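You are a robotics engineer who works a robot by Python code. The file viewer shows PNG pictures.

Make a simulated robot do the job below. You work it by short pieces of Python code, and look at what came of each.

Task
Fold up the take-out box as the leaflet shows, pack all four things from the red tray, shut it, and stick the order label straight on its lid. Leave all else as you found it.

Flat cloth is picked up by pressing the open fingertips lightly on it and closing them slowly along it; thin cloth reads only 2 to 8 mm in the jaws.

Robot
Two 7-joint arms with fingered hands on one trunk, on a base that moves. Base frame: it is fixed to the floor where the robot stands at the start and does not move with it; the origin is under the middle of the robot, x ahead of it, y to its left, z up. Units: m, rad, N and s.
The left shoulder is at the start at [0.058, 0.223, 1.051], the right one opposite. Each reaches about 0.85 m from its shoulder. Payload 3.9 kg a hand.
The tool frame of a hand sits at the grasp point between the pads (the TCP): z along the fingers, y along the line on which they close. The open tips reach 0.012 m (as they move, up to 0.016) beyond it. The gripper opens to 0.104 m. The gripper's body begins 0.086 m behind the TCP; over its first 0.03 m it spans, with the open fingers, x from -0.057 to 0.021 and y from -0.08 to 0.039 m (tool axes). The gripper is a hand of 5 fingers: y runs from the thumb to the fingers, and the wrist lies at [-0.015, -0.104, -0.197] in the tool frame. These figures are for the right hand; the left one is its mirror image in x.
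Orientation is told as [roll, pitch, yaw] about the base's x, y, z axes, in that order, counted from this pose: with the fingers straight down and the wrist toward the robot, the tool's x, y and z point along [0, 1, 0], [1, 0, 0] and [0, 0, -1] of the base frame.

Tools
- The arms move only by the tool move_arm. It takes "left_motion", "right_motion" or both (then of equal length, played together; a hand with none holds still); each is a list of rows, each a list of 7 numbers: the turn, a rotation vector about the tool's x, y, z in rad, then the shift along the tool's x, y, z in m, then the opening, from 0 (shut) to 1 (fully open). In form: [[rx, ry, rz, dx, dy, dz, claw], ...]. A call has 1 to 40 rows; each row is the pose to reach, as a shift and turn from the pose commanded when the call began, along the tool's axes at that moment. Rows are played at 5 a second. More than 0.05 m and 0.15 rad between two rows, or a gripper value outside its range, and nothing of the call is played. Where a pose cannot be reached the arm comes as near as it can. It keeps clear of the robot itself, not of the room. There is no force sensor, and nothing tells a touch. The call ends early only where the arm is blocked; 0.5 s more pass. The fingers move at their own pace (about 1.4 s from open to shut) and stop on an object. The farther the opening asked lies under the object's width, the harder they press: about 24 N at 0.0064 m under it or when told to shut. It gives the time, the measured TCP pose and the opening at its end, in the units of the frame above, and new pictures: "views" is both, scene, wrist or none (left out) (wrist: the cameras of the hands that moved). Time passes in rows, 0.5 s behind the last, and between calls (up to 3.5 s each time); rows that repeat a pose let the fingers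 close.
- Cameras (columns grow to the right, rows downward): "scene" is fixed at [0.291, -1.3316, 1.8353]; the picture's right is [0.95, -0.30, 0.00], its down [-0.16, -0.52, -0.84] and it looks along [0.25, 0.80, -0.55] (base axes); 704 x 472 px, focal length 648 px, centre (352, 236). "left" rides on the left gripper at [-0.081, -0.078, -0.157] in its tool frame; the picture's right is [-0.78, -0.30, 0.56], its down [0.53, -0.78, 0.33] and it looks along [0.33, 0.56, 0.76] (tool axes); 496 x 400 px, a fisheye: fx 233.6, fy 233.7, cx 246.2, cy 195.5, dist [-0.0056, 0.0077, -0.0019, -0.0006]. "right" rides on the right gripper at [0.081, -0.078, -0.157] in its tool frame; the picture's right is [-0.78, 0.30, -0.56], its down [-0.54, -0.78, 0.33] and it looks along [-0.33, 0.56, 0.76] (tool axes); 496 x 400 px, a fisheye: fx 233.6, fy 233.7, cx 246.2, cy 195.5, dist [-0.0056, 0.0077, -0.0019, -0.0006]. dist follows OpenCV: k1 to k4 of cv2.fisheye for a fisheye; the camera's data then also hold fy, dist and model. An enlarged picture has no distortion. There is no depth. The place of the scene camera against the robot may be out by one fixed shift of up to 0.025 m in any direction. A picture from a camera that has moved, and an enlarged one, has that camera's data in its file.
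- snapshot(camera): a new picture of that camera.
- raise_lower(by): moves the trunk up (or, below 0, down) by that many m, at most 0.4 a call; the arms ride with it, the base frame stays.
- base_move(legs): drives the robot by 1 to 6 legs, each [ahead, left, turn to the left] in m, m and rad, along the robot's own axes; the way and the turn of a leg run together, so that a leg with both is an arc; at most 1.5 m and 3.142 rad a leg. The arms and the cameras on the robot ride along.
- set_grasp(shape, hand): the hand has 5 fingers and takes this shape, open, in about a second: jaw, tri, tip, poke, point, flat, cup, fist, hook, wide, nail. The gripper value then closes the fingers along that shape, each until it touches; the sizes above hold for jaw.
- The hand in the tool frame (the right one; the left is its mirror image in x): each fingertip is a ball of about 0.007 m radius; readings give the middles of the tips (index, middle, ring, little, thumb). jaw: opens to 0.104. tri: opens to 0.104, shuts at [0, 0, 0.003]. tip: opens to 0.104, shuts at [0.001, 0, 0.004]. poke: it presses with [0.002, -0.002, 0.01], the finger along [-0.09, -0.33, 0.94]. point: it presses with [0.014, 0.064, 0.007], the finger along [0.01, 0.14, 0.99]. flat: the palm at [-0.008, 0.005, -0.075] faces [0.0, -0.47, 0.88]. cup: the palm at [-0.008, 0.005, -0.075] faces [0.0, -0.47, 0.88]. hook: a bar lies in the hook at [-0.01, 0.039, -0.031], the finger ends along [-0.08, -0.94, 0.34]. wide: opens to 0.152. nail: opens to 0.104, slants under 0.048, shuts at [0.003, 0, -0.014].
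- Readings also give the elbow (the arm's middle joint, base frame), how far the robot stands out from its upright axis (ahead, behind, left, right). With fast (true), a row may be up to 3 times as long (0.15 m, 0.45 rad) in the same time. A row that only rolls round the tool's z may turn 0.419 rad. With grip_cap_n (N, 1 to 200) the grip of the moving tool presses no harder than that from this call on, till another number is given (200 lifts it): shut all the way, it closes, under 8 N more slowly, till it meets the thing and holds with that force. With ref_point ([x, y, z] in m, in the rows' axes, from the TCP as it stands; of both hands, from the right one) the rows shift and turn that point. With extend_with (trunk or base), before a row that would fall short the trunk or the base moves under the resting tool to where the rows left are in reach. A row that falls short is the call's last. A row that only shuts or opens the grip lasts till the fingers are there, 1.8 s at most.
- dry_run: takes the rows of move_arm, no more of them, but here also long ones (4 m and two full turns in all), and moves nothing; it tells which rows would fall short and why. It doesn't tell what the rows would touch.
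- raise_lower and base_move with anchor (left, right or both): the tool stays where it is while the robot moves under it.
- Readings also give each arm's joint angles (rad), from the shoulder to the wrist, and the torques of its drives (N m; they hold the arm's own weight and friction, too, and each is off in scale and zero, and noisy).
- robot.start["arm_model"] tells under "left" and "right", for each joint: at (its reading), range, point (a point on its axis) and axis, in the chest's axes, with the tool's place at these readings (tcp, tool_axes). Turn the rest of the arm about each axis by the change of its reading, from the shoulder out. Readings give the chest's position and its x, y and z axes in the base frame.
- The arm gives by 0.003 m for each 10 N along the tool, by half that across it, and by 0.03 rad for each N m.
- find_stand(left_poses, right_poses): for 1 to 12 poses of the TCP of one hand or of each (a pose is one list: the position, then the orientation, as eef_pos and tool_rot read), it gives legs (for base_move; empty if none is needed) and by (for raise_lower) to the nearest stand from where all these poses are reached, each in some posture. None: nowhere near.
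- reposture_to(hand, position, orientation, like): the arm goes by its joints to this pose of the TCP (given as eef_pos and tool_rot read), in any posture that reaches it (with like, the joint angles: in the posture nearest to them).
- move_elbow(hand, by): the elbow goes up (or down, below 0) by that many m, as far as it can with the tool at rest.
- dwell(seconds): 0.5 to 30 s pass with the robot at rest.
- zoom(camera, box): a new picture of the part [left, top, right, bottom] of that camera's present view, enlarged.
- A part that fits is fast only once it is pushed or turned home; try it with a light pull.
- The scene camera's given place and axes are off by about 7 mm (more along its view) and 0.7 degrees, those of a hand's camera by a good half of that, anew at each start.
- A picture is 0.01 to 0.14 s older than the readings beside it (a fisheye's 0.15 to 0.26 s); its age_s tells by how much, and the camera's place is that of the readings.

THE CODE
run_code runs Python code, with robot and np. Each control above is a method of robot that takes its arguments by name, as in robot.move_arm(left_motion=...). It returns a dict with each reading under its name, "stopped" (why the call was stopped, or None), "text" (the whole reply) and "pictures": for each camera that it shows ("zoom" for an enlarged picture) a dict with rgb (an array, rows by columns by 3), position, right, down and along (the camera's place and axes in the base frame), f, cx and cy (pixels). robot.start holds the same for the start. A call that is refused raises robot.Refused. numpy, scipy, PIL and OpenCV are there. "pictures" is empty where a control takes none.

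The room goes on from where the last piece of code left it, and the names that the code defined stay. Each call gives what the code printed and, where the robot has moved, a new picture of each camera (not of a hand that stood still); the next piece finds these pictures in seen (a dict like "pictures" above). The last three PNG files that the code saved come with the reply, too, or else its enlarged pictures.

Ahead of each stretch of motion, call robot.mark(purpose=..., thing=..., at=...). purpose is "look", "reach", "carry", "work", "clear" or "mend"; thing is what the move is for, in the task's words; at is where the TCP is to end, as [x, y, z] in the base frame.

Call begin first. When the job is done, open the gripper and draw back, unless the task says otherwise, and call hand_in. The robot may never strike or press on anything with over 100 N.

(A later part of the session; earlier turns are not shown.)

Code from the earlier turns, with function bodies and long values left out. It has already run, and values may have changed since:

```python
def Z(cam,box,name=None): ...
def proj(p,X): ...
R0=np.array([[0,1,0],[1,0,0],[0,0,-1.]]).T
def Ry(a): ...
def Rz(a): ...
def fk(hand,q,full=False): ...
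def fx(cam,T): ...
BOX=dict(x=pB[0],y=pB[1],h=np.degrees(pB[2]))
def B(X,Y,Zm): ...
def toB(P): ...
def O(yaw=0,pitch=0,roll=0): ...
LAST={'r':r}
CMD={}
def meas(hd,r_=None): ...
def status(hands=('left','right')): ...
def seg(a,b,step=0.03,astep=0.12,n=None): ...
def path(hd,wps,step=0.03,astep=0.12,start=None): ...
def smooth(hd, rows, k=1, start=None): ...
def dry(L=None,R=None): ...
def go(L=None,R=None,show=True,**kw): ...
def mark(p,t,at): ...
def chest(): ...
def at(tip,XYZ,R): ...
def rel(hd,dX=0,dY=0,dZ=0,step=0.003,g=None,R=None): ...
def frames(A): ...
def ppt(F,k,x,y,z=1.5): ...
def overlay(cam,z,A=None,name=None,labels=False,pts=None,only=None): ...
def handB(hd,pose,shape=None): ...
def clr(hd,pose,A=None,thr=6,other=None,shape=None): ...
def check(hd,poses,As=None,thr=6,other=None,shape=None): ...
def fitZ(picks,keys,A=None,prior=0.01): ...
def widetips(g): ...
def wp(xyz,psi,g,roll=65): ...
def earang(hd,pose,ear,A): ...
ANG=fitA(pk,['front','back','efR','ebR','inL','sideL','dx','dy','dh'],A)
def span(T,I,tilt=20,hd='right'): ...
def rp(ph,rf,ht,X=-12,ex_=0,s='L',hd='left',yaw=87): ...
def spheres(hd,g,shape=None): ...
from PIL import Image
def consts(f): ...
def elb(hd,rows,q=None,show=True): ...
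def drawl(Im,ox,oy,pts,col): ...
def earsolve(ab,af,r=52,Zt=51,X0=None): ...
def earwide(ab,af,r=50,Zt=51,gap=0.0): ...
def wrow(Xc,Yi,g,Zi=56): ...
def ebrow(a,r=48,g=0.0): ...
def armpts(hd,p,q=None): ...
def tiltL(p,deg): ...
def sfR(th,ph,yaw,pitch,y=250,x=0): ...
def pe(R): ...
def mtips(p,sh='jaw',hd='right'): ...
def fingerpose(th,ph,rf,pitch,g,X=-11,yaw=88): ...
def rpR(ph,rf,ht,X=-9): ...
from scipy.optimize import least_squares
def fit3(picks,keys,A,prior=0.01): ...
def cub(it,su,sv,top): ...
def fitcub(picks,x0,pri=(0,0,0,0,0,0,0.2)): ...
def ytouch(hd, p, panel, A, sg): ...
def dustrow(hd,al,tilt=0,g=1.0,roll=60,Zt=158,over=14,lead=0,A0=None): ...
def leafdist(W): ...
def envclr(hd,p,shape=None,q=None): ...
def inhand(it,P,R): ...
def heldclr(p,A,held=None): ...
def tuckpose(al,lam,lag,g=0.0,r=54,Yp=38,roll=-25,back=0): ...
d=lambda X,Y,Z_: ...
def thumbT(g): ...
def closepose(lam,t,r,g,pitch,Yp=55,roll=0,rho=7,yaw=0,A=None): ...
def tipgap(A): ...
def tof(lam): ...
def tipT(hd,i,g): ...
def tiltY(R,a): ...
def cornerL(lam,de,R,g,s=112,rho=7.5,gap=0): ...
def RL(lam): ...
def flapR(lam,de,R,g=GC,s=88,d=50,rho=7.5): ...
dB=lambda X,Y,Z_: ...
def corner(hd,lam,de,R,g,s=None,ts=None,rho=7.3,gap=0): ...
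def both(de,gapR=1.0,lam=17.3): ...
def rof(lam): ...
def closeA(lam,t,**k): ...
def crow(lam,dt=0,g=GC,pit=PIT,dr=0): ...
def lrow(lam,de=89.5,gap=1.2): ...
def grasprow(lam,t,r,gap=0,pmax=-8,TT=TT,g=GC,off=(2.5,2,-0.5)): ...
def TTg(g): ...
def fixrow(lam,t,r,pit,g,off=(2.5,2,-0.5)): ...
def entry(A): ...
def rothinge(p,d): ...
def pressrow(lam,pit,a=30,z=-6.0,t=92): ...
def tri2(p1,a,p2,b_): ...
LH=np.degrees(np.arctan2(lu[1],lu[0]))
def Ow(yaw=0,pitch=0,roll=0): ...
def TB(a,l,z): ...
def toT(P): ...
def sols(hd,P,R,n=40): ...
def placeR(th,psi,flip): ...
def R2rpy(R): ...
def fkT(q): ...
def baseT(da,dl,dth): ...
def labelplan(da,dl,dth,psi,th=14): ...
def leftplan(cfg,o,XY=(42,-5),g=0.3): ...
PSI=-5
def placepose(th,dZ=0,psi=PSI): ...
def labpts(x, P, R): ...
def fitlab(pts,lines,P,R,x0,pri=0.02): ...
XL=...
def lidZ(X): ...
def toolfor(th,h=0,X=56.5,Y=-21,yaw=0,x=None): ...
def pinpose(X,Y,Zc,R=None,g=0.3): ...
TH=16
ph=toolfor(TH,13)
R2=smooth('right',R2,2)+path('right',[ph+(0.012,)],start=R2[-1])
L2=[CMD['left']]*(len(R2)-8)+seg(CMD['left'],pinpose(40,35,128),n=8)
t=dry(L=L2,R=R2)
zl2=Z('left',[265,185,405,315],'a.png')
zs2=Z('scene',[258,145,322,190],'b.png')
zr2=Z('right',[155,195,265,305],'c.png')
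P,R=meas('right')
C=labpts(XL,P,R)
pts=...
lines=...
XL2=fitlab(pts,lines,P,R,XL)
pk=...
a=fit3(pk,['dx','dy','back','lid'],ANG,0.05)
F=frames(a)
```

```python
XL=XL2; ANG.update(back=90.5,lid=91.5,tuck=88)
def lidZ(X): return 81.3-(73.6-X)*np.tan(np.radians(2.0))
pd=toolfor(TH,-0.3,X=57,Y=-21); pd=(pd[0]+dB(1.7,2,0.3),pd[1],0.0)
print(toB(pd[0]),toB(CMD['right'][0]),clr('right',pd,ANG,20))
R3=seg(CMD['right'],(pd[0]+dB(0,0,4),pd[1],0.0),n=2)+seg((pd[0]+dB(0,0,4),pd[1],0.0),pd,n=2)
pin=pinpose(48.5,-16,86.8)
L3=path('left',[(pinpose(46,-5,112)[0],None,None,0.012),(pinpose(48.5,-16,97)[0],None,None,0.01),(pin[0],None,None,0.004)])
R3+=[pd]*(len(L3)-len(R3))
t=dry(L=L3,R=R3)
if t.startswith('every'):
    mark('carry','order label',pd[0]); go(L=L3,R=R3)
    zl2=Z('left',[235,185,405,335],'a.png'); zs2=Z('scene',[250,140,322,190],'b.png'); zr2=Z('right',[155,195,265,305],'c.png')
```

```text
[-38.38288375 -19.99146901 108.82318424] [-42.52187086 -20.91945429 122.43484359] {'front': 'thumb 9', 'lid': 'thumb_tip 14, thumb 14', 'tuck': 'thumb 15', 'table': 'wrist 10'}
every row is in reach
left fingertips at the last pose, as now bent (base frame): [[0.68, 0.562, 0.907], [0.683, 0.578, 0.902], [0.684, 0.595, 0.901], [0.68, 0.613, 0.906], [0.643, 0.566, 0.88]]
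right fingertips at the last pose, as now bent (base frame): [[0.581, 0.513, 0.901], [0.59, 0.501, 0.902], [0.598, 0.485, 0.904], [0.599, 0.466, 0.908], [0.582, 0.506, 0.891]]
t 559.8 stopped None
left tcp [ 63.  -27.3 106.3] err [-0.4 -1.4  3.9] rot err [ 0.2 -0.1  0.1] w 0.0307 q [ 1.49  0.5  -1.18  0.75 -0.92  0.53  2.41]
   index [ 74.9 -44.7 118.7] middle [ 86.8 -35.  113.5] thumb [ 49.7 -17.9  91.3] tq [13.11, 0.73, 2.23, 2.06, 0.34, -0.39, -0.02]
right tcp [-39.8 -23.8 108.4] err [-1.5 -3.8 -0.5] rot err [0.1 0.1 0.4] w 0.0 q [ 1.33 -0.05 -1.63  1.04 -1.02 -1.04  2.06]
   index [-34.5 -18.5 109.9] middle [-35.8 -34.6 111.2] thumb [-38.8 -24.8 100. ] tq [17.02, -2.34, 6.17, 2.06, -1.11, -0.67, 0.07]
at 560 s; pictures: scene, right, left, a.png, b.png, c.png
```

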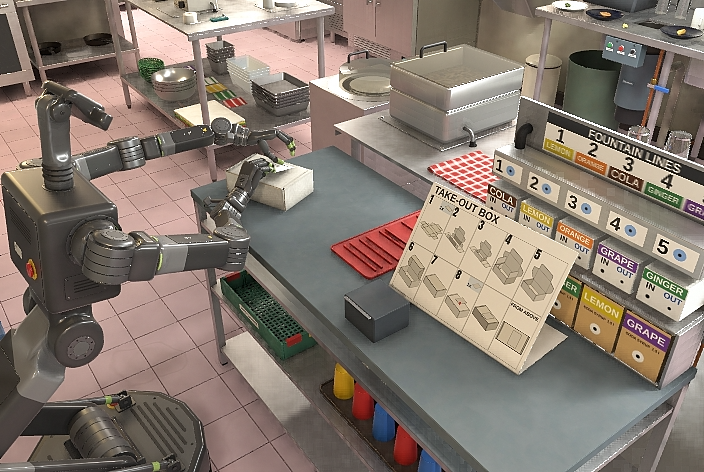

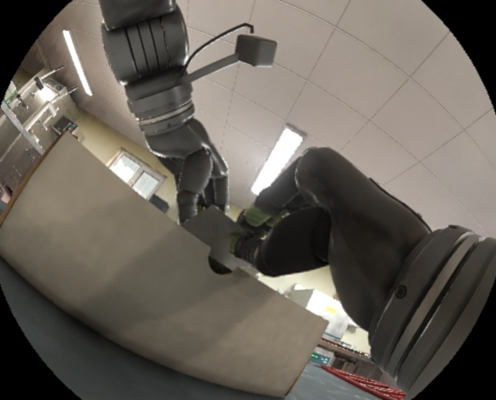

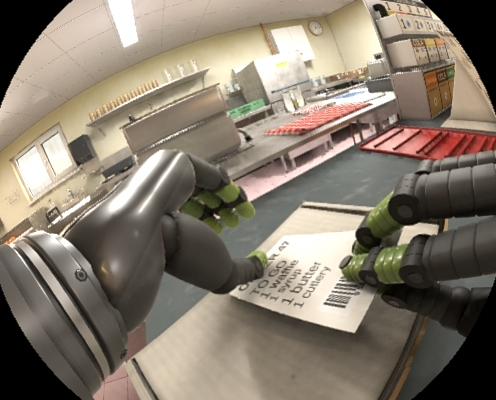

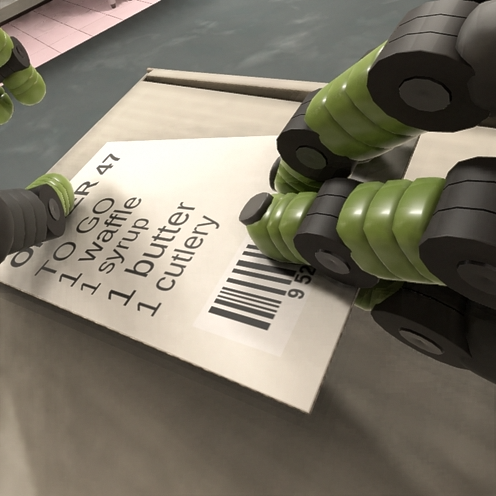

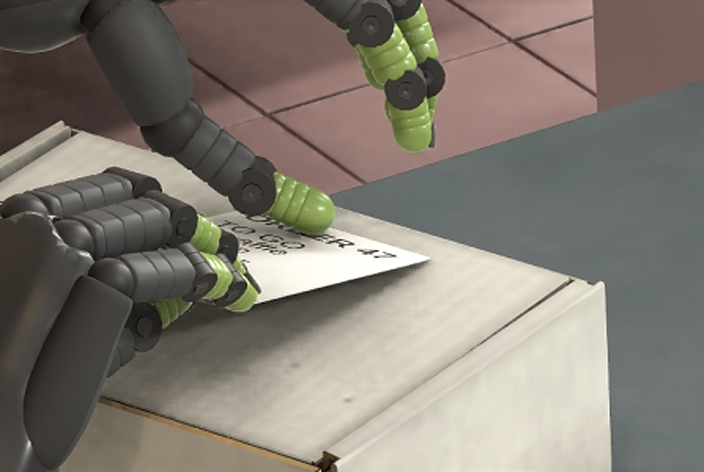

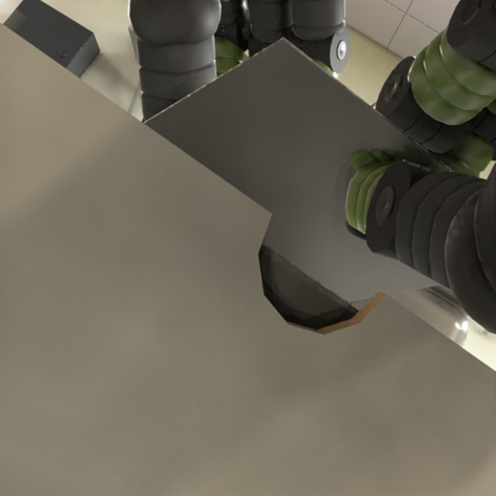

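```python
P,R=meas('right')
pts=[('left',zl2,0,310,413),('left',zl2,2,108,141),('scene',zs2,2,430,258),('right',zr2,0,283,38)]
lines=[('left',zl2,0,3,0,283),('left',zl2,0,3,150,346),('left',zl2,1,2,274,136),('left',zl2,2,3,68,183),('scene',zs2,1,2,257,303),('scene',zs2,2,3,334,229),('right',zr2,0,1,376,110),('right',zr2,0,3,144,123),('left',zl2,0,1,358,290)]
XL3=fitlab(pts,lines,P,R,XL,0.05); C=np.array([toB(c) for c in labpts(XL3,P,R)]); print(C.round(1))
d=(C[2]+C[3]-C[0]-C[1])/2; print('yaw',np.degrees(np.arctan2(d[1],d[0])).round(1),'tilt',np.degrees(np.arctan2(-d[2],d[0])).round(1))
F=frames(ANG)
for cam,z in (('left',zl2),('scene',zs2)): print(cam,[proj(fx(cam,z),B(*ppt(F,*k))).round(0).tolist() for k in (('sideR',75.4,-196.5,0),('sideR',-75.4,-196.5,0),('sideL',75.4,196.5,0))])
```

```text
[  2.4  -0.2 -13.3   1.7   2.6   5.4] res [ 0.1 -0.2 -0.   0.2 -0.5  0.2 -0.4  0.  -0.5 -0.4 -0.4 -0.1  0.2  0.1
 -0.6 -0.4 -0.1]
[[-52.8  17.4 111.2]
 [-52.8 -59.1 110.7]
 [ 57.  -59.1  81.8]
 [ 57.1  17.4  82.3]]
yaw 0.0 tilt 14.7
left [[146.0, 68.0], [572.0, 103.0], [-327.0, 533.0]]
scene [[600.0, 282.0], [333.0, 464.0], [62.0, 121.0]]
at 560 s; pictures: none, as the robot has not moved
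```

```python
Pr,Rr_,_=CMD['right']; Pl,Rl_,gl=CMD['left']
R4=[(Pr+dB(0,0,1),Rr_,0.12),(Pr+dB(0,0,3),Rr_,0.12),(Pr+dB(0,0,4),Rr_,0.12)]
R4+=[(Pr+dB(-x,0,z),Rr_,0.12) for x,z in ((4,4),(9,4),(15,4),(22,4),(31,5),(43,8),(58,14),(72,22))]
dz=[-1,-1.5,-1.5,-1.5,-1.7,-2,-2.7,-3.4,-4,-4,-4]
L4=[(Pl+dB(0,0,z),Rl_,gl) for z in dz]
check('right',R4,[ANG]*len(R4),9,other=L4)
t=dry(L=L4,R=R4)
if t.startswith('every'):
    mark('clear','order label',R4[-1][0]); go(L=L4,R=R4)
    zl2=Z('left',[215,190,405,370],'a.png'); zs2=Z('scene',[235,140,322,200],'b.png'); zr2=Z('right',[135,195,285,325],'c.png')
```

```text
0 [-38. -20. 110.] {'front': 'thumb 7'}
1 [-38. -20. 112.] {'front': 'thumb 9'}
every row is in reach
left fingertips at the last pose, as now bent (base frame): [[0.68, 0.562, 0.903], [0.683, 0.578, 0.898], [0.684, 0.595, 0.897], [0.68, 0.613, 0.902], [0.644, 0.566, 0.876]]
right fingertips at the last pose, as now bent (base frame): [[0.526, 0.465, 0.923], [0.537, 0.453, 0.925], [0.543, 0.438, 0.926], [0.544, 0.419, 0.93], [0.528, 0.458, 0.913]]
t 562.7 stopped None
left tcp [ 62.1 -26.2 106. ] err [-1.3 -0.2  7.6] rot err [ 0.2 -0.2  0.1] w 0.0317 q [ 1.49  0.5  -1.18  0.74 -0.92  0.53  2.4 ]
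   index [ 74.1 -43.6 118.5] middle [ 85.9 -33.8 113.2] thumb [ 47.4 -15.6  89.8] tq [11.96, 0.71, 1.53, 1.53, -0.05, -0.35, -0.08]
right tcp [-113.8  -21.2  132.1] err [-3.4 -1.3  1.2] rot err [0.1 0.1 0.2] w 0.0126 q [ 1.29  0.12 -1.58  1.48 -0.96 -1.16  1.79]
   index [-106.7  -14.2  143.6] middle [-107.2  -30.6  144.7] thumb [-114.   -22.3  118.1] tq [16.23, -2.29, 7.03, 2.03, -1.1, -0.25, 0.09]
at 563 s; pictures: scene, right, a.png, b.png, c.png
```

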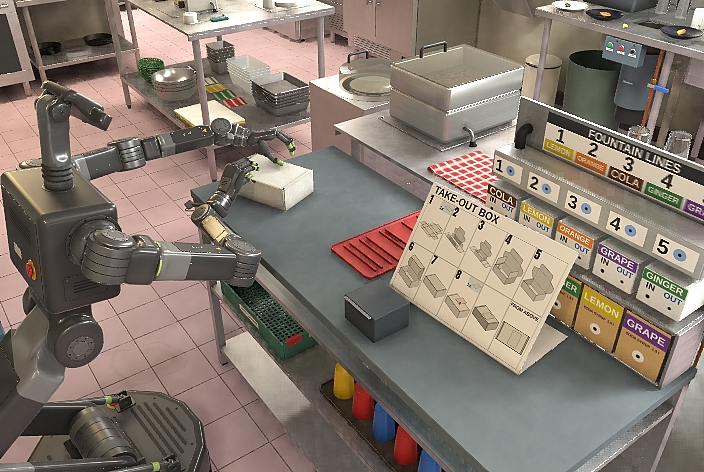

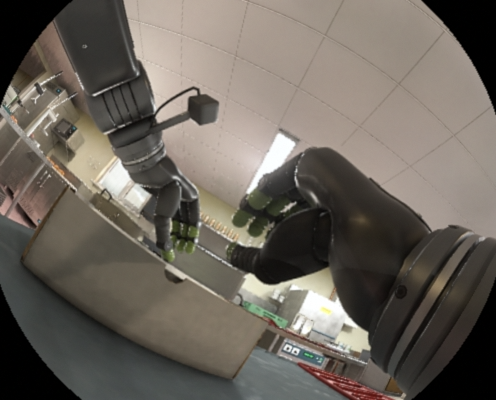

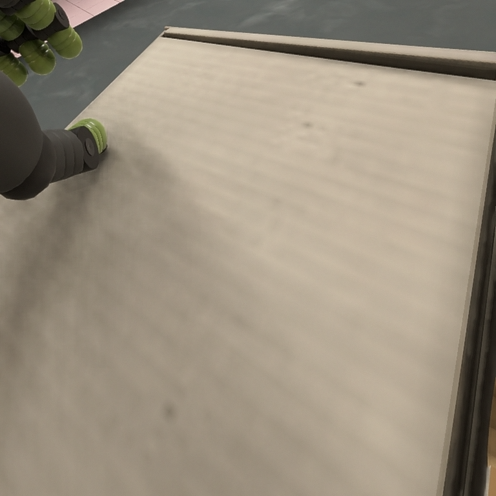

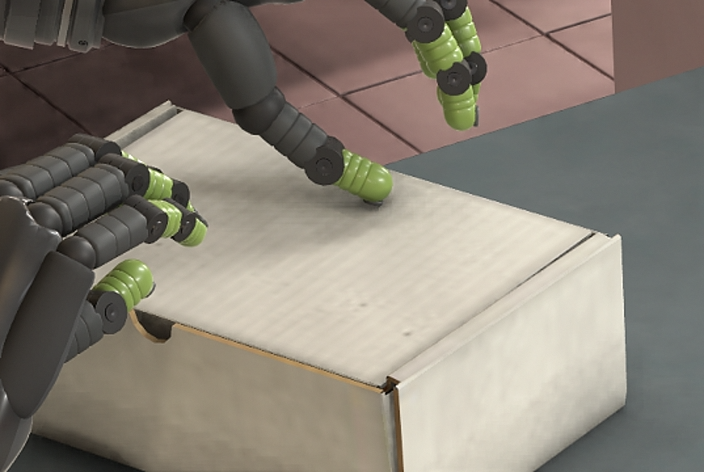

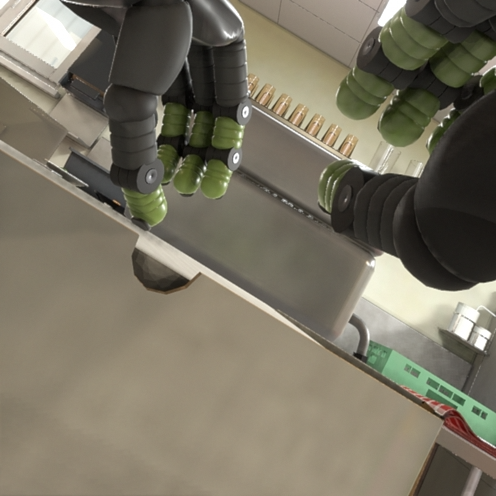

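```python
Z('scene',[120,100,420,400],'a.png')
Image.fromarray(robot.snapshot(camera='left')['pictures']['left']['rgb']).resize((992,800),Image.LANCZOS).save('b.png')
Z('right',[150,245,230,305],'c.png')
```

```text
at 563 s; pictures: a.png, b.png, c.png
```

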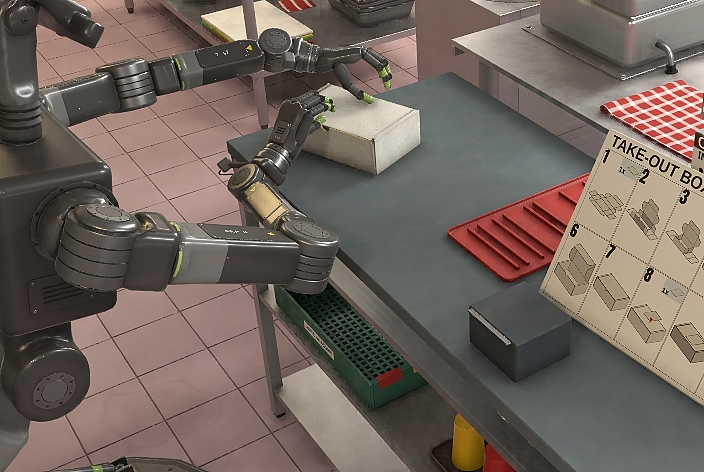

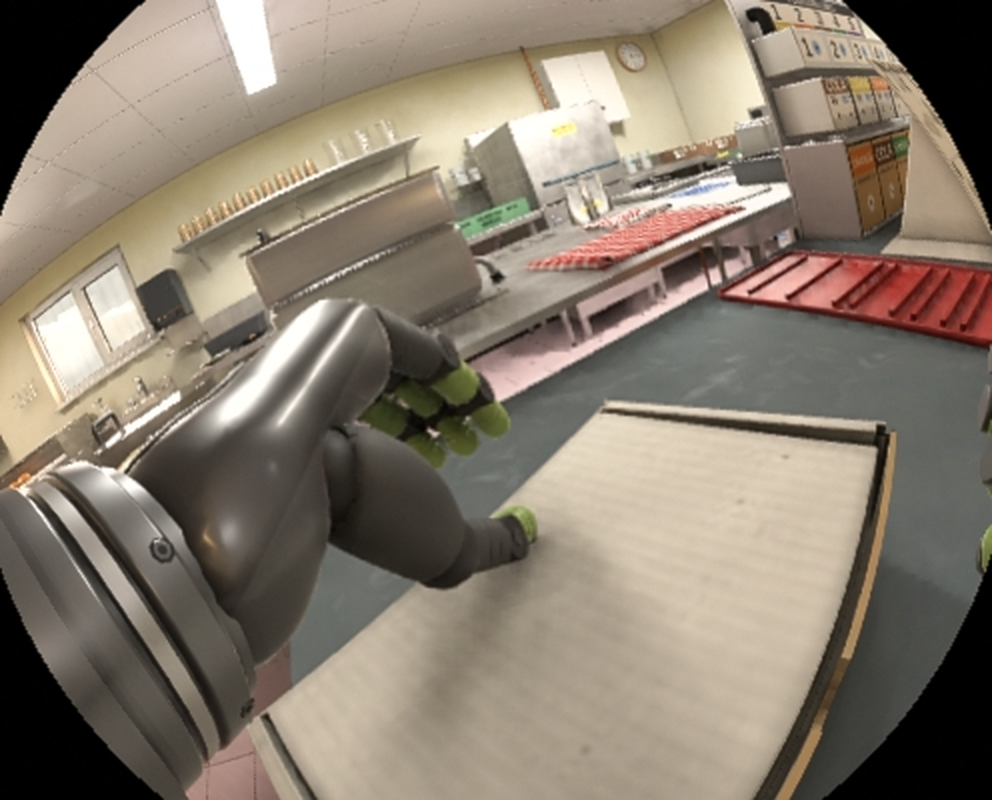

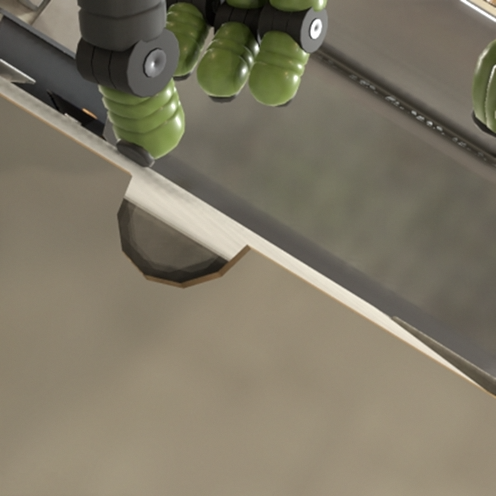

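```python
L5=rel('left',0,0,9,step=0.003); L5+=path('left',[(L5[-1][0]+dB(-6,8,22),None,None,0.008)],start=L5[-1])
t=dry(L=L5)
if t.startswith('every'):
    mark('clear','order label',L5[-1][0]); go(L=L5)
    zl2=Z('left',[215,190,405,370],'a.png'); zs2=Z('scene',[235,140,322,200],'b.png')
```

```text
every row is in reach
left fingertips at the last pose, as now bent (base frame): [[0.67, 0.564, 0.934], [0.673, 0.58, 0.929], [0.674, 0.597, 0.928], [0.67, 0.615, 0.933], [0.632, 0.568, 0.906]]
t 564.6 stopped None
left tcp [ 54.8 -17.6 133. ] err [-2.6  0.3  3.6] rot err [ 0.4 -0.2 -0. ] w 0.032 q [ 1.54  0.56 -1.24  0.84 -0.95  0.51  2.51]
   index [ 66.7 -35.1 145.4] middle [ 78.6 -25.4 140.2] thumb [ 40.2  -6.9 116.8] tq [14.74, 0.65, 3.74, 2.04, 0.74, -0.95, 0.06]
at 565 s; pictures: scene, left, a.png, b.png
```

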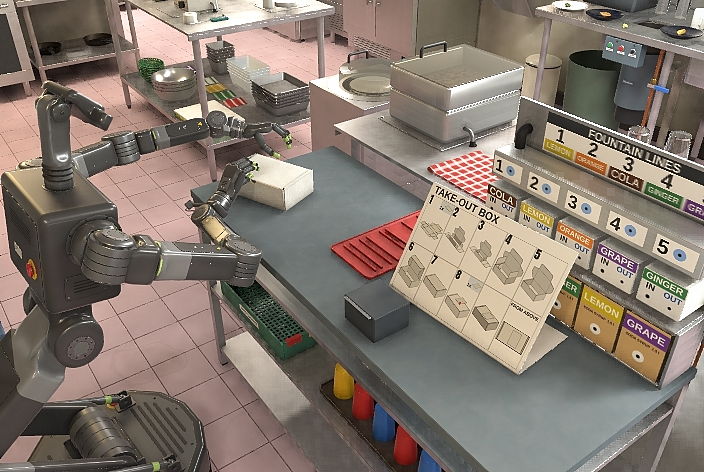

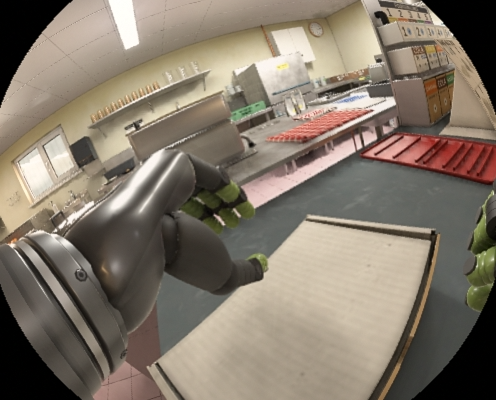

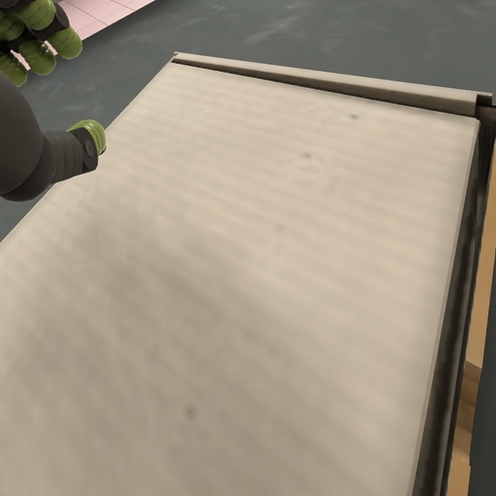

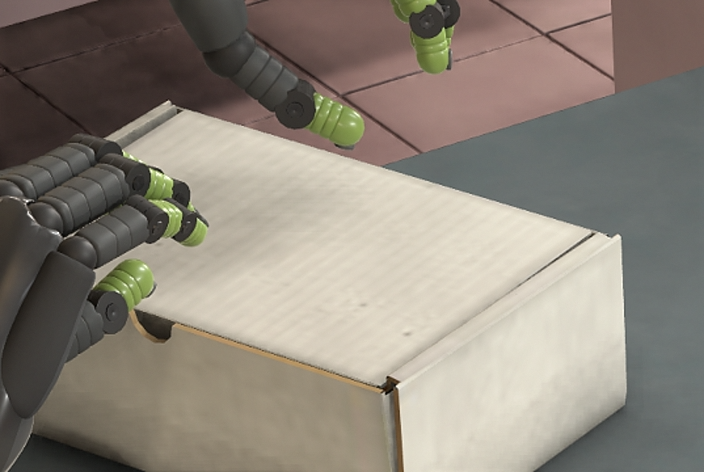

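```python
s=robot.snapshot(camera='scene')['pictures']['scene']['rgb']
tiles=[Z('scene',b)['rgb'] for b in ([0,236,352,472],[0,0,352,236],[352,0,704,236],[352,236,704,472])]
W=Image.new('RGB',(1408,944))
for t_,xy in zip(tiles,((0,472),(0,0),(704,0),(704,472))): W.paste(Image.fromarray(t_),xy)
W.save('a.png')
Image.fromarray(robot.snapshot(camera='right')['pictures']['right']['rgb']).resize((992,800),Image.LANCZOS).save('b.png')
z=Z('left',[235,205,335,305]); a=z['rgb'].astype(float); a=(a-a.mean((0,1)))*4+128; Image.fromarray(np.clip(a,0,255).astype(np.uint8)).resize((800,800)).save('c.png')
```

```text
at 565 s; pictures: a.png, b.png, c.png
```

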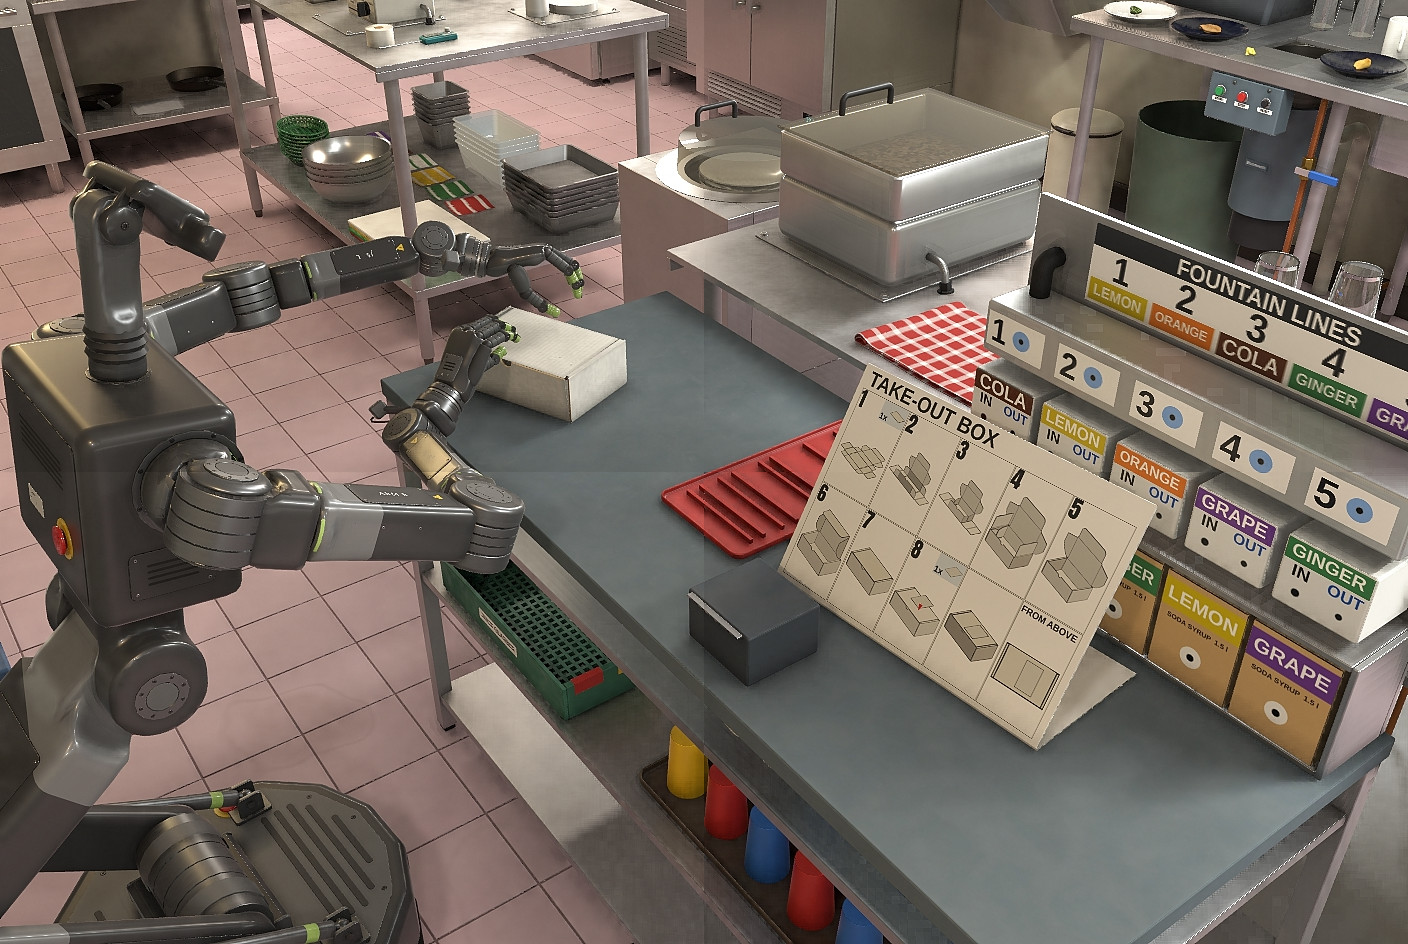

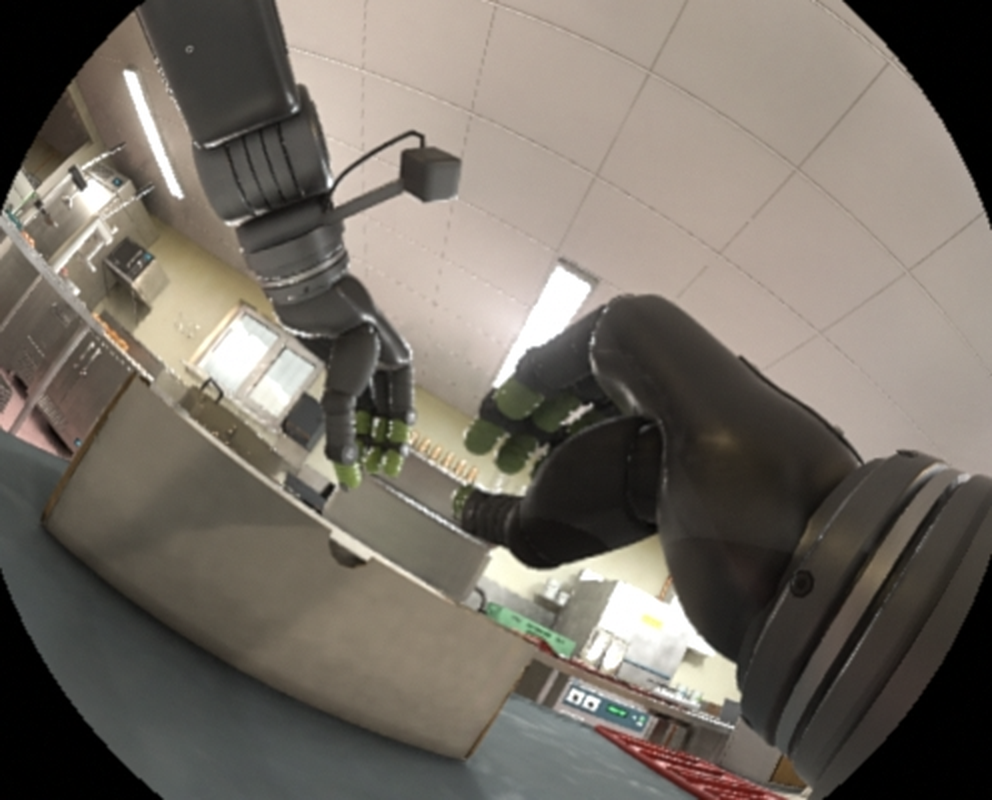

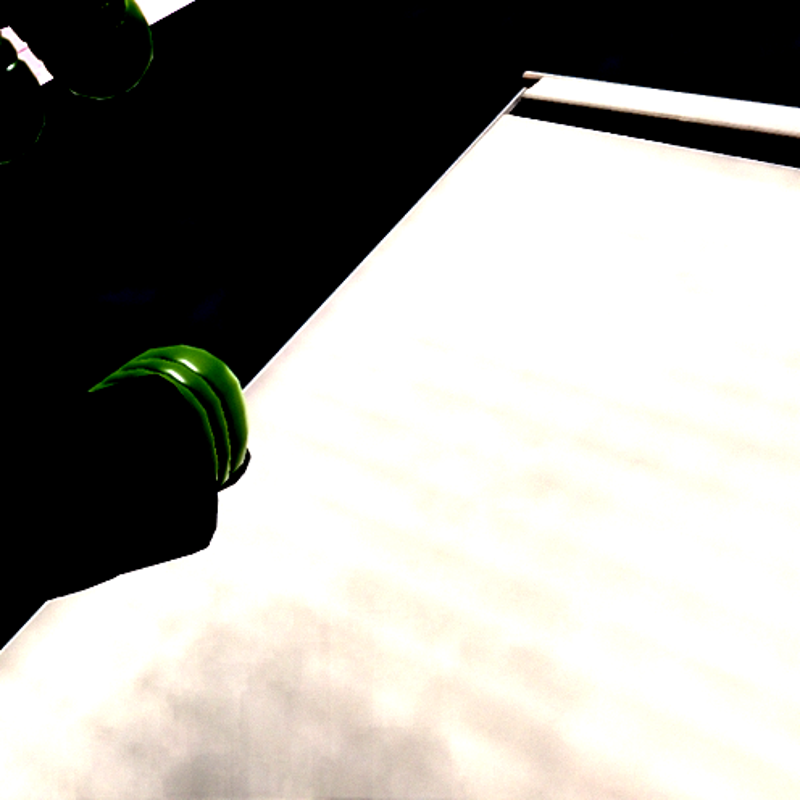

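```python
zn=Z('right',[155,255,200,300],'a.png'); zt2=Z('right',[215,230,265,280],'b.png'); zs3=Z('scene',[235,158,275,188],'c.png')
F=frames(ANG); p=fx('right',zn)
for k in (('front',-152.3,10.6,0),('front',-152.3,-10.6,0),('front',-141.7,0,0),('tuck',298,0,0),('lid',298,0,0)): print(k,ppt(F,*k).round(1),proj(p,B(*ppt(F,*k))).round(0))
print(toB(p['position']).round(0))
P,R=meas('right'); T=P+np.array(LAST['r']['right_fingertips'])@R.T; print(proj(fx('right',zt2),T[4]),proj(fx('scene',zs3),T[4]),fx('right',zt2)['f']/np.linalg.norm(T[4]-p['position'])/1000)
```

```text
('front', -152.3, 10.6, 0) [-80.8  10.6  79.2] [165. 132.]
('front', -152.3, -10.6, 0) [-80.8 -10.6  79.2] [338. 239.]
('front', -141.7, 0, 0) [-80.1   0.   68.7] [185. 284.]
('tuck', 298, 0, 0) [-73.1   0.   74.8] [210. 213.]
('lid', 298, 0, 0) [-71.6   0.   76.3] [216. 198.]
[-280.   57.   83.]
[206.89576845 220.57903105] [284.24558321 278.53971332] 9.868327971506407
at 565 s; pictures: a.png, b.png, c.png
```

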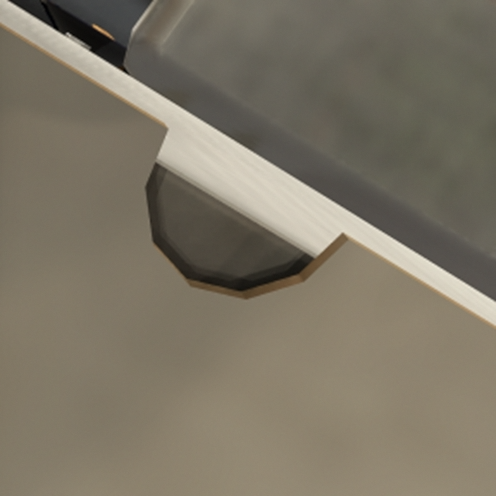

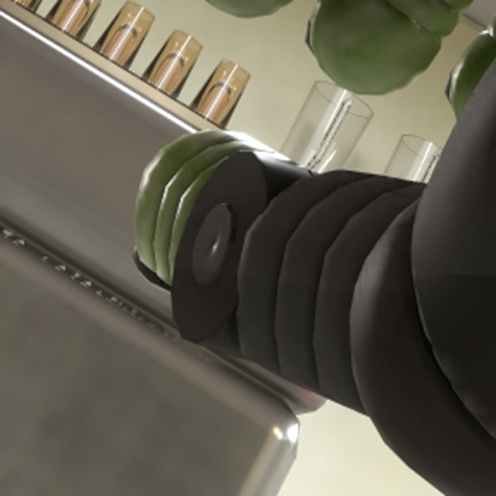

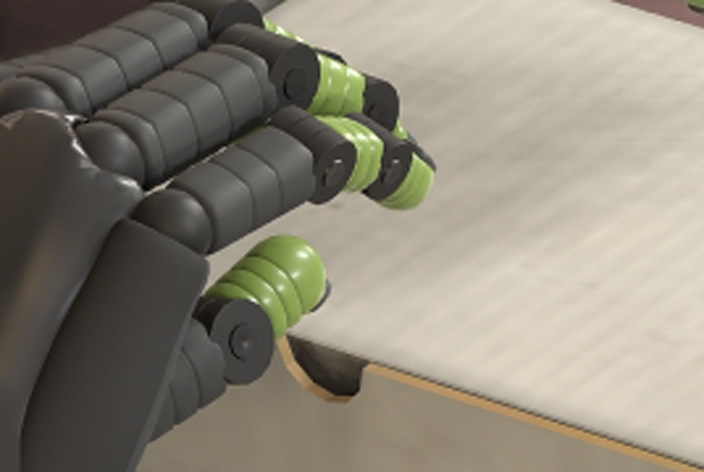

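```python
def holdR(roll):
    def f(x):
        R=Rz(BOX['h']).T@O(x[0],x[1],roll); d=R@(tipT('left',0,1)-tipT('left',4,1)); return d[1:]*1000
    x=least_squares(f,[0,0]).x; return O(x[0],x[1],roll),x
Rh,x=holdR(-25); print(x)
def holdpose(dZ,dY=0): return (at(tipT('left',4,1),(-62,117.5+dY,82.5+7.3+dZ),Rh),Rh,1.0)
hp=holdpose(0); print(toB(hp[0]),mtips(hp,'jaw','left'),clr('left',hp,ANG,8))
L1=path('left',[(B(35,55,160),None,0.6),(holdpose(45,4)[0],Rh,1.0)],step=0.025,astep=0.11); L1=smooth('left',L1,1)
L1+=path('left',[(holdpose(8)[0]+dB(1.5,0.5,-3),None,None,0.018)],start=L1[-1])
GO=0.15
def Rop(th): return Rz(BOX['h'])@Ry(th)@Ry(-90)@R0
def thumbat(X,Z_,th=10,Y=0,g=GO): R=Rop(th); return (at(thumbT(g),(X,Y,Z_),R)+dB(2,2,0),R,g)
R1=path('right',[thumbat(-112,92,13)+(0.012,),thumbat(-94,77.3)+(0.01,)])
n=max(len(L1),len(R1)); print(len(L1),len(R1))
check('left',L1,[ANG]*n,10,other=R1); check('right',R1+[thumbat(-80,77.3)],[ANG]*(n+1),16,other=L1)
q=None
for p in L1: q,el,wr,e,m=armpts('left',p,q)
print(q.round(2),el,e,m,armpts('right',thumbat(-80,77.3)))
dry(L=L1+[holdpose(-8)],R=R1+[thumbat(-75,77.3),thumbat(-65,140)])
```

```text
[2.81913823 0.78447069]
[ -2.09501584 121.29616117  90.79097557] {'index': array([ 57., 118.,  90.]), 'middle': array([ 56., 132.,  82.]), 'ring': array([ 56., 150.,  78.]), 'little': array([ 53., 171.,  89.]), 'thumb': array([-62., 117.,  90.])} {'lid': 'index_tip 5', 'efL': 'thumb_tip 3', 'ebL': 'index_tip 4', 'dustL': 'index_tip 5', 'sideL': 'thumb_tip -1, index_tip -1, middle_tip 5', 'rimL': 'thumb_tip -1, index_tip -1, middle_tip 5', 'inL': 'thumb_tip 1, index_tip 1'}
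16 6
15 [ -1. 122.  96.] {'lid': 'index_tip 9', 'efL': 'thumb_tip 8', 'ebL': 'index_tip 9', 'dustL': 'index_tip 9', 'sideL': 'thumb_tip 4, index_tip 4, middle_tip 7', 'rimL': 'thumb_tip 4, index_tip 4, middle_tip 7', 'inL': 'thumb_tip 5, index_tip 5'}
4 [-98.   2.  98.] {'front': 'thumb_tip 11'}
5 [-92.   2.  93.] {'front': 'thumb_tip 5', 'lid': 'thumb_tip 11', 'tuck': 'thumb_tip 11'}
6 [-78.   2.  93.] {'front': 'thumb_tip -3, thumb 6', 'lid': 'thumb_tip -3, thumb 12', 'tuck': 'thumb_tip -3, thumb 12', 'table': 'wrist 10'}
[ 2.14  0.71 -2.57  1.12 -0.16  0.35  3.  ] [-338.  360.  346.] 76.1 0.0 (array([ 1.24408446, -0.05834007, -1.63575511,  1.10788475, -1.10699702,
       -1.15109369,  2.11810493]), array([-479., -236.,  105.]), array([-291.,  -13.,   25.]), 0.1, 0.34)
left hand would fall short: row 10, 11, 12, 13, 14, 15, 16, 17 (row 10: joint 3, 7 at its end (1 is at the shoulder); short by 0.01 m and 0.105 rad; another posture of the arm reaches the last pose; with extend_with the robot looks for a place from which the rows are in reach)
left fingertips at the last pose, as now bent (base frame): [[0.536, 0.648, 0.874], [0.525, 0.659, 0.867], [0.515, 0.671, 0.864], [0.503, 0.685, 0.868], [0.498, 0.619, 0.873]]
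right fingertips at the last pose, as now bent (base frame): [[0.548, 0.515, 0.96], [0.559, 0.502, 0.959], [0.567, 0.487, 0.961], [0.569, 0.468, 0.964], [0.547, 0.507, 0.933]]
at 565 s; pictures: scene
```

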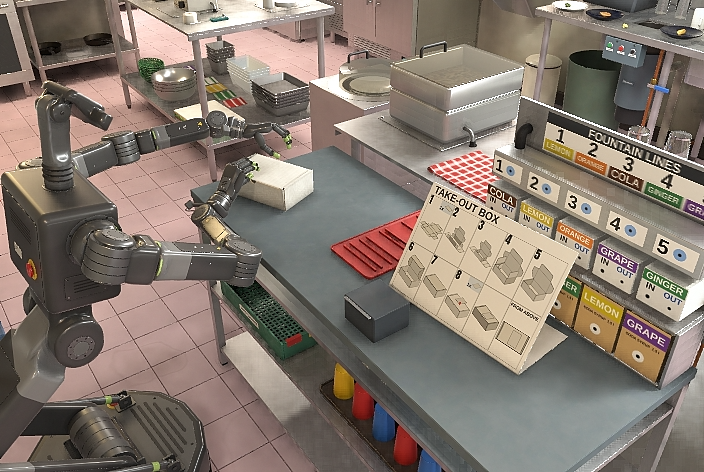

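```python
def holdR2(roll,fi,g=1):
    def f(x):
        R=Rz(BOX['h']).T@O(x[0],x[1],roll); d=R@(tipT('left',fi,g)-tipT('left',4,g)); return d[1:]*1000
    x=least_squares(f,[0,0]).x; return O(x[0],x[1],roll),x
for fi in (0,1,2):
  for roll in (10,-10,-25,-45,-65):
    R,x=holdR2(roll,fi); p=(at(tipT('left',4,1),(-62,117.5,90),R),R,1.0); q=None
    for s in seg(CMD['left'],p,n=6): q,el,wr,e,m=armpts('left',s,q)
    print(fi,roll,x.round(0),q.round(2),el,e,m,{k:v.tolist() for k,v in mtips(p,'jaw','left').items() if k in('index','middle','ring')})
for o in ((-90,-10,0),(-80,-10,20),(-70,-5,0)):
    R=O(*o); p=(at(tipT('left',1,0.5),(0,117.5,90),R),R,0.5); q=None
    for s in seg(CMD['left'],p,n=6): q,el,wr,e,m=armpts('left',s,q)
    print(o,q.round(2),el,e,m)
```

```text
0 10 [ 3. -1.] [ 1.83  0.19 -2.57  0.04 -0.64  1.13  3.  ] [-306.  188.  275.] 125.1 0.0 {'index': [57.0, 117.0, 90.0], 'middle': [56.0, 134.0, 92.0], 'ring': [56.0, 150.0, 99.0]}
0 -10 [3. 0.] [ 2.07  0.56 -2.57  0.8  -0.32  0.61  3.  ] [-320.  313.  336.] 116.3 0.0 {'index': [57.0, 118.0, 90.0], 'middle': [56.0, 134.0, 86.0], 'ring': [56.0, 152.0, 87.0]}
0 -25 [3. 1.] [ 2.14  0.71 -2.57  1.13 -0.16  0.33  3.  ] [-338.  361.  345.] 75.3 0.0 {'index': [57.0, 118.0, 90.0], 'middle': [56.0, 132.0, 82.0], 'ring': [56.0, 150.0, 78.0]}
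0 -45 [2. 2.] [ 2.19  0.79 -2.57  1.3   0.05  0.22  3.  ] [-352.  387.  349.] 9.9 0.0 {'index': [57.0, 117.0, 90.0], 'middle': [56.0, 129.0, 77.0], 'ring': [56.0, 144.0, 68.0]}
0 -65 [2. 2.] [ 1.75  1.   -1.93  1.25 -0.09  0.31  3.  ] [-366.  433.  256.] 0.0 0.0 {'index': [57.0, 117.0, 90.0], 'middle': [56.0, 124.0, 74.0], 'ring': [56.0, 135.0, 60.0]}
1 10 [-5. -0.] [ 1.83  0.15 -2.57  0.04 -0.65  1.13  3.  ] [-308.  176.  274.] 98.2 0.0 {'index': [56.0, 101.0, 88.0], 'middle': [58.0, 118.0, 90.0], 'ring': [60.0, 133.0, 97.0]}
1 -10 [-5. -2.] [ 2.12  0.57 -2.57  0.91 -0.39  0.56  3.  ] [-325.  317.  351.] 88.0 0.0 {'index': [56.0, 101.0, 94.0], 'middle': [58.0, 118.0, 90.0], 'ring': [60.0, 135.0, 91.0]}
1 -25 [-4. -3.] [ 2.18  0.7  -2.57  1.17 -0.24  0.33  3.  ] [-340.  359.  356.] 48.5 0.0 {'index': [56.0, 103.0, 98.0], 'middle': [58.0, 117.0, 90.0], 'ring': [60.0, 134.0, 87.0]}
1 -45 [-3. -4.] [ 2.14  0.85 -2.42  1.31 -0.14  0.23  3.  ] [-356.  401.  335.] 0.0 0.0 {'index': [56.0, 106.0, 103.0], 'middle': [58.0, 118.0, 90.0], 'ring': [60.0, 132.0, 81.0]}
1 -65 [-1. -5.] [ 1.5   1.02 -1.54  1.24 -0.35  0.35  3.  ] [-374.  438.  217.] 0.0 0.0 {'index': [56.0, 111.0, 106.0], 'middle': [58.0, 118.0, 90.0], 'ring': [60.0, 128.0, 76.0]}
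2 10 [-13.   3.] [ 1.83  0.11 -2.57  0.04 -0.66  1.16  3.  ] [-311.  164.  273.] 73.3 0.0 {'index': [52.0, 86.0, 81.0], 'middle': [56.0, 102.0, 83.0], 'ring': [61.0, 118.0, 90.0]}
2 -10 [-13.  -1.] [ 2.16  0.55 -2.57  0.96 -0.43  0.57  3.  ] [-327.  313.  361.] 59.0 0.0 {'index': [52.0, 85.0, 93.0], 'middle': [56.0, 101.0, 89.0], 'ring': [61.0, 118.0, 90.0]}
2 -25 [-12.  -5.] [ 2.21  0.68 -2.57  1.19 -0.3   0.36  3.  ] [-342.  354.  365.] 20.5 0.0 {'index': [52.0, 87.0, 102.0], 'middle': [56.0, 101.0, 93.0], 'ring': [61.0, 117.0, 90.0]}
2 -45 [-10.  -9.] [ 1.95  0.92 -2.1   1.24 -0.39  0.34  3.  ] [-356.  414.  296.] 0.0 0.0 {'index': [52.0, 92.0, 112.0], 'middle': [56.0, 103.0, 99.0], 'ring': [61.0, 117.0, 90.0]}
2 -65 [ -6. -12.] [ 1.27  0.96 -1.14  1.17 -0.58  0.49  2.96] [-377.  428.  176.] 0.0 0.04 {'index': [52.0, 101.0, 119.0], 'middle': [56.0, 107.0, 103.0], 'ring': [61.0, 117.0, 90.0]}
(-90, -10, 0) [ 1.73  0.44 -1.3   0.13 -1.01  1.59  1.58] [-303.  264.  263.] 4.0 0.09
(-80, -10, 20) [ 1.6   0.95 -1.37  1.23 -1.21  0.86  2.06] [-358.  419.  237.] 0.0 0.94
(-70, -5, 0) [ 1.7   0.79 -1.42  0.92 -1.12  1.15  2.26] [-331.  373.  255.] 0.0 0.75
at 565 s; pictures: none, as the robot has not moved
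```

```python
La=path('left',[(B(35,60,195),O(-25,-30,-24),0.6)],step=0.03)
qa=None
for p in La: qa,*_=armpts('left',p,qa)
hb=holdpose(95,10)
q,el,wr,e,m=armpts('left',hb,np.array([1.6,0.8,-1.4,1.0,2.3,-0.7,0.3])); qb=q; print(qa.round(2),qb.round(2),el,e,m)
q2,el,wr,e,m=armpts('left',holdpose(0),qb); print(q2.round(2),el,e,m)
cp,cR=chest()
for s in np.linspace(0,1,11):
    f=fk('left',qa+(qb-qa)*s,True); p=(cp+cR@f[0],cR@f[1],1.0); n,Q,r_=handB('left',p)
    print(toB(p[0]).round(0),'lowest',(Q[:,2]-r_).min().round(0),clr('left',p,ANG,60,CMD['right']))
```

```text
[ 1.97  0.82 -1.88  1.18 -0.88  0.31  3.  ] [ 1.99  0.88 -1.67  1.27  1.51 -0.98  0.94] [-351.  400.  315.] 0.1 0.9
[ 1.84  0.88 -1.72  1.32  1.4  -0.8   1.04] [-346.  401.  280.] 0.0 0.84
[ 35.  60. 195.] lowest 155.0 {}
[ 46.  53. 235.] lowest 188.0 {}
[ 60.  58. 269.] lowest 218.0 {}
[ 76.  74. 293.] lowest 240.0 {}
[ 91.  95. 303.] lowest 251.0 {}
[101. 118. 300.] lowest 250.0 {}
[103. 137. 284.] lowest 239.0 {}
[ 95. 149. 259.] lowest 220.0 {}
[ 74. 152. 230.] lowest 200.0 {}
[ 42. 145. 204.] lowest 184.0 {}
[ -2. 131. 186.] lowest 165.0 {}
at 565 s; pictures: none, as the robot has not moved
```

```python
La=path('left',[(B(40,30,200),O(-33,-33,-23),0.7)],step=0.028)
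t=dry(L=La)
if t.startswith('every'):
    mark('mend','order label (open the box to look for it)',hb[0]); go(L=La,show=False,grip_cap_n=200)
    hb=holdpose(85,8)
    r=robot.reposture_to(hand='left',position=[float(x) for x in hb[0]],orientation=R2rpy(hb[1]),like=[1.9,0.88,-1.6,1.27,1.5,-0.95,0.95]); LAST['r']=r; CMD['left']=(hb[0],hb[1],0.7); status()
```

```text
every row is in reach
left fingertips at the last pose, as now bent (base frame): [[0.626, 0.59, 1.004], [0.628, 0.606, 0.999], [0.628, 0.623, 0.997], [0.623, 0.641, 1.002], [0.587, 0.591, 0.977]]
t 570.5 stopped None
left tcp [ -3.  128.8 175.7] err [-0.9 -0.5 -0.1] rot err [ 0.   0.  -0.2] w 0.0732 q [ 1.94  0.88 -1.61  1.3   1.46 -1.    0.96]
   index [ 40.2 123.7 173.6] middle [ 39.9 138.8 166.8] thumb [-46.4 125.6 173.9] tq [12.0, -2.1, 4.78, 0.35, -0.11, 0.72, 0.02]
right tcp [-113.4  -21.1  131.8] err [-3.  -1.1  0.9] rot err [0.1 0.1 0.2] w 0.0126 q [ 1.29  0.12 -1.59  1.48 -0.95 -1.17  1.79]
   index [-106.3  -14.   143.3] middle [-106.8  -31.   145.3] thumb [-113.5  -22.1  117.8] tq [15.47, -1.33, 6.91, 1.98, -1.07, -0.3, 0.05]
at 571 s; pictures: scene, left
```

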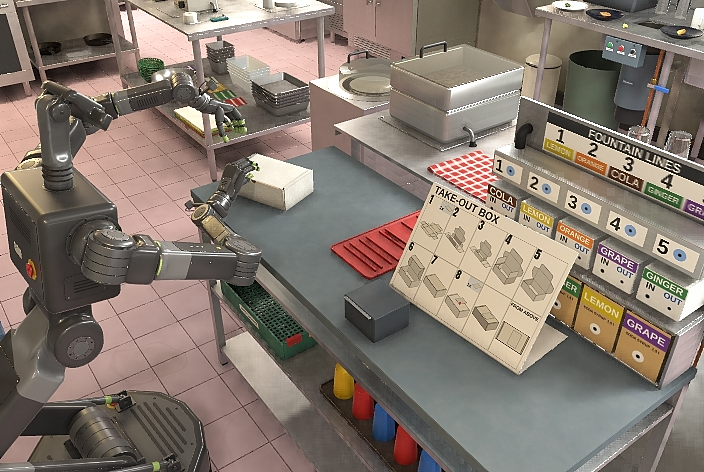

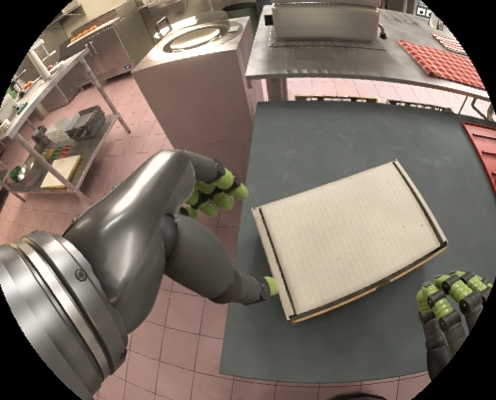

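```python
zl=Z('left',[240,140,460,340]); overlay('left',zl,ANG,'a.png',only=['lid','front','rimL','rimR','sideL'])
zl2=Z('left',[240,195,320,335]); Image.fromarray(zl2['rgb']).resize((992,992),Image.LANCZOS).save('b.png')
Image.fromarray(seen['left']['rgb']).resize((1240,1000),Image.LANCZOS).save('c.png')
F=frames(ANG); p=fx('left',zl2); print([ (proj(p,B(*ppt(F,*k)))*2).round(0).tolist() for k in (('sideL',75.4,196.5,0),('sideL',-75.4,196.5,0),('front',-152.3,115,0))])
```

```text
[[290.0, 75.0], [537.0, 831.0], [569.0, 862.0]]
at 571 s; pictures: a.png, b.png, c.png
```

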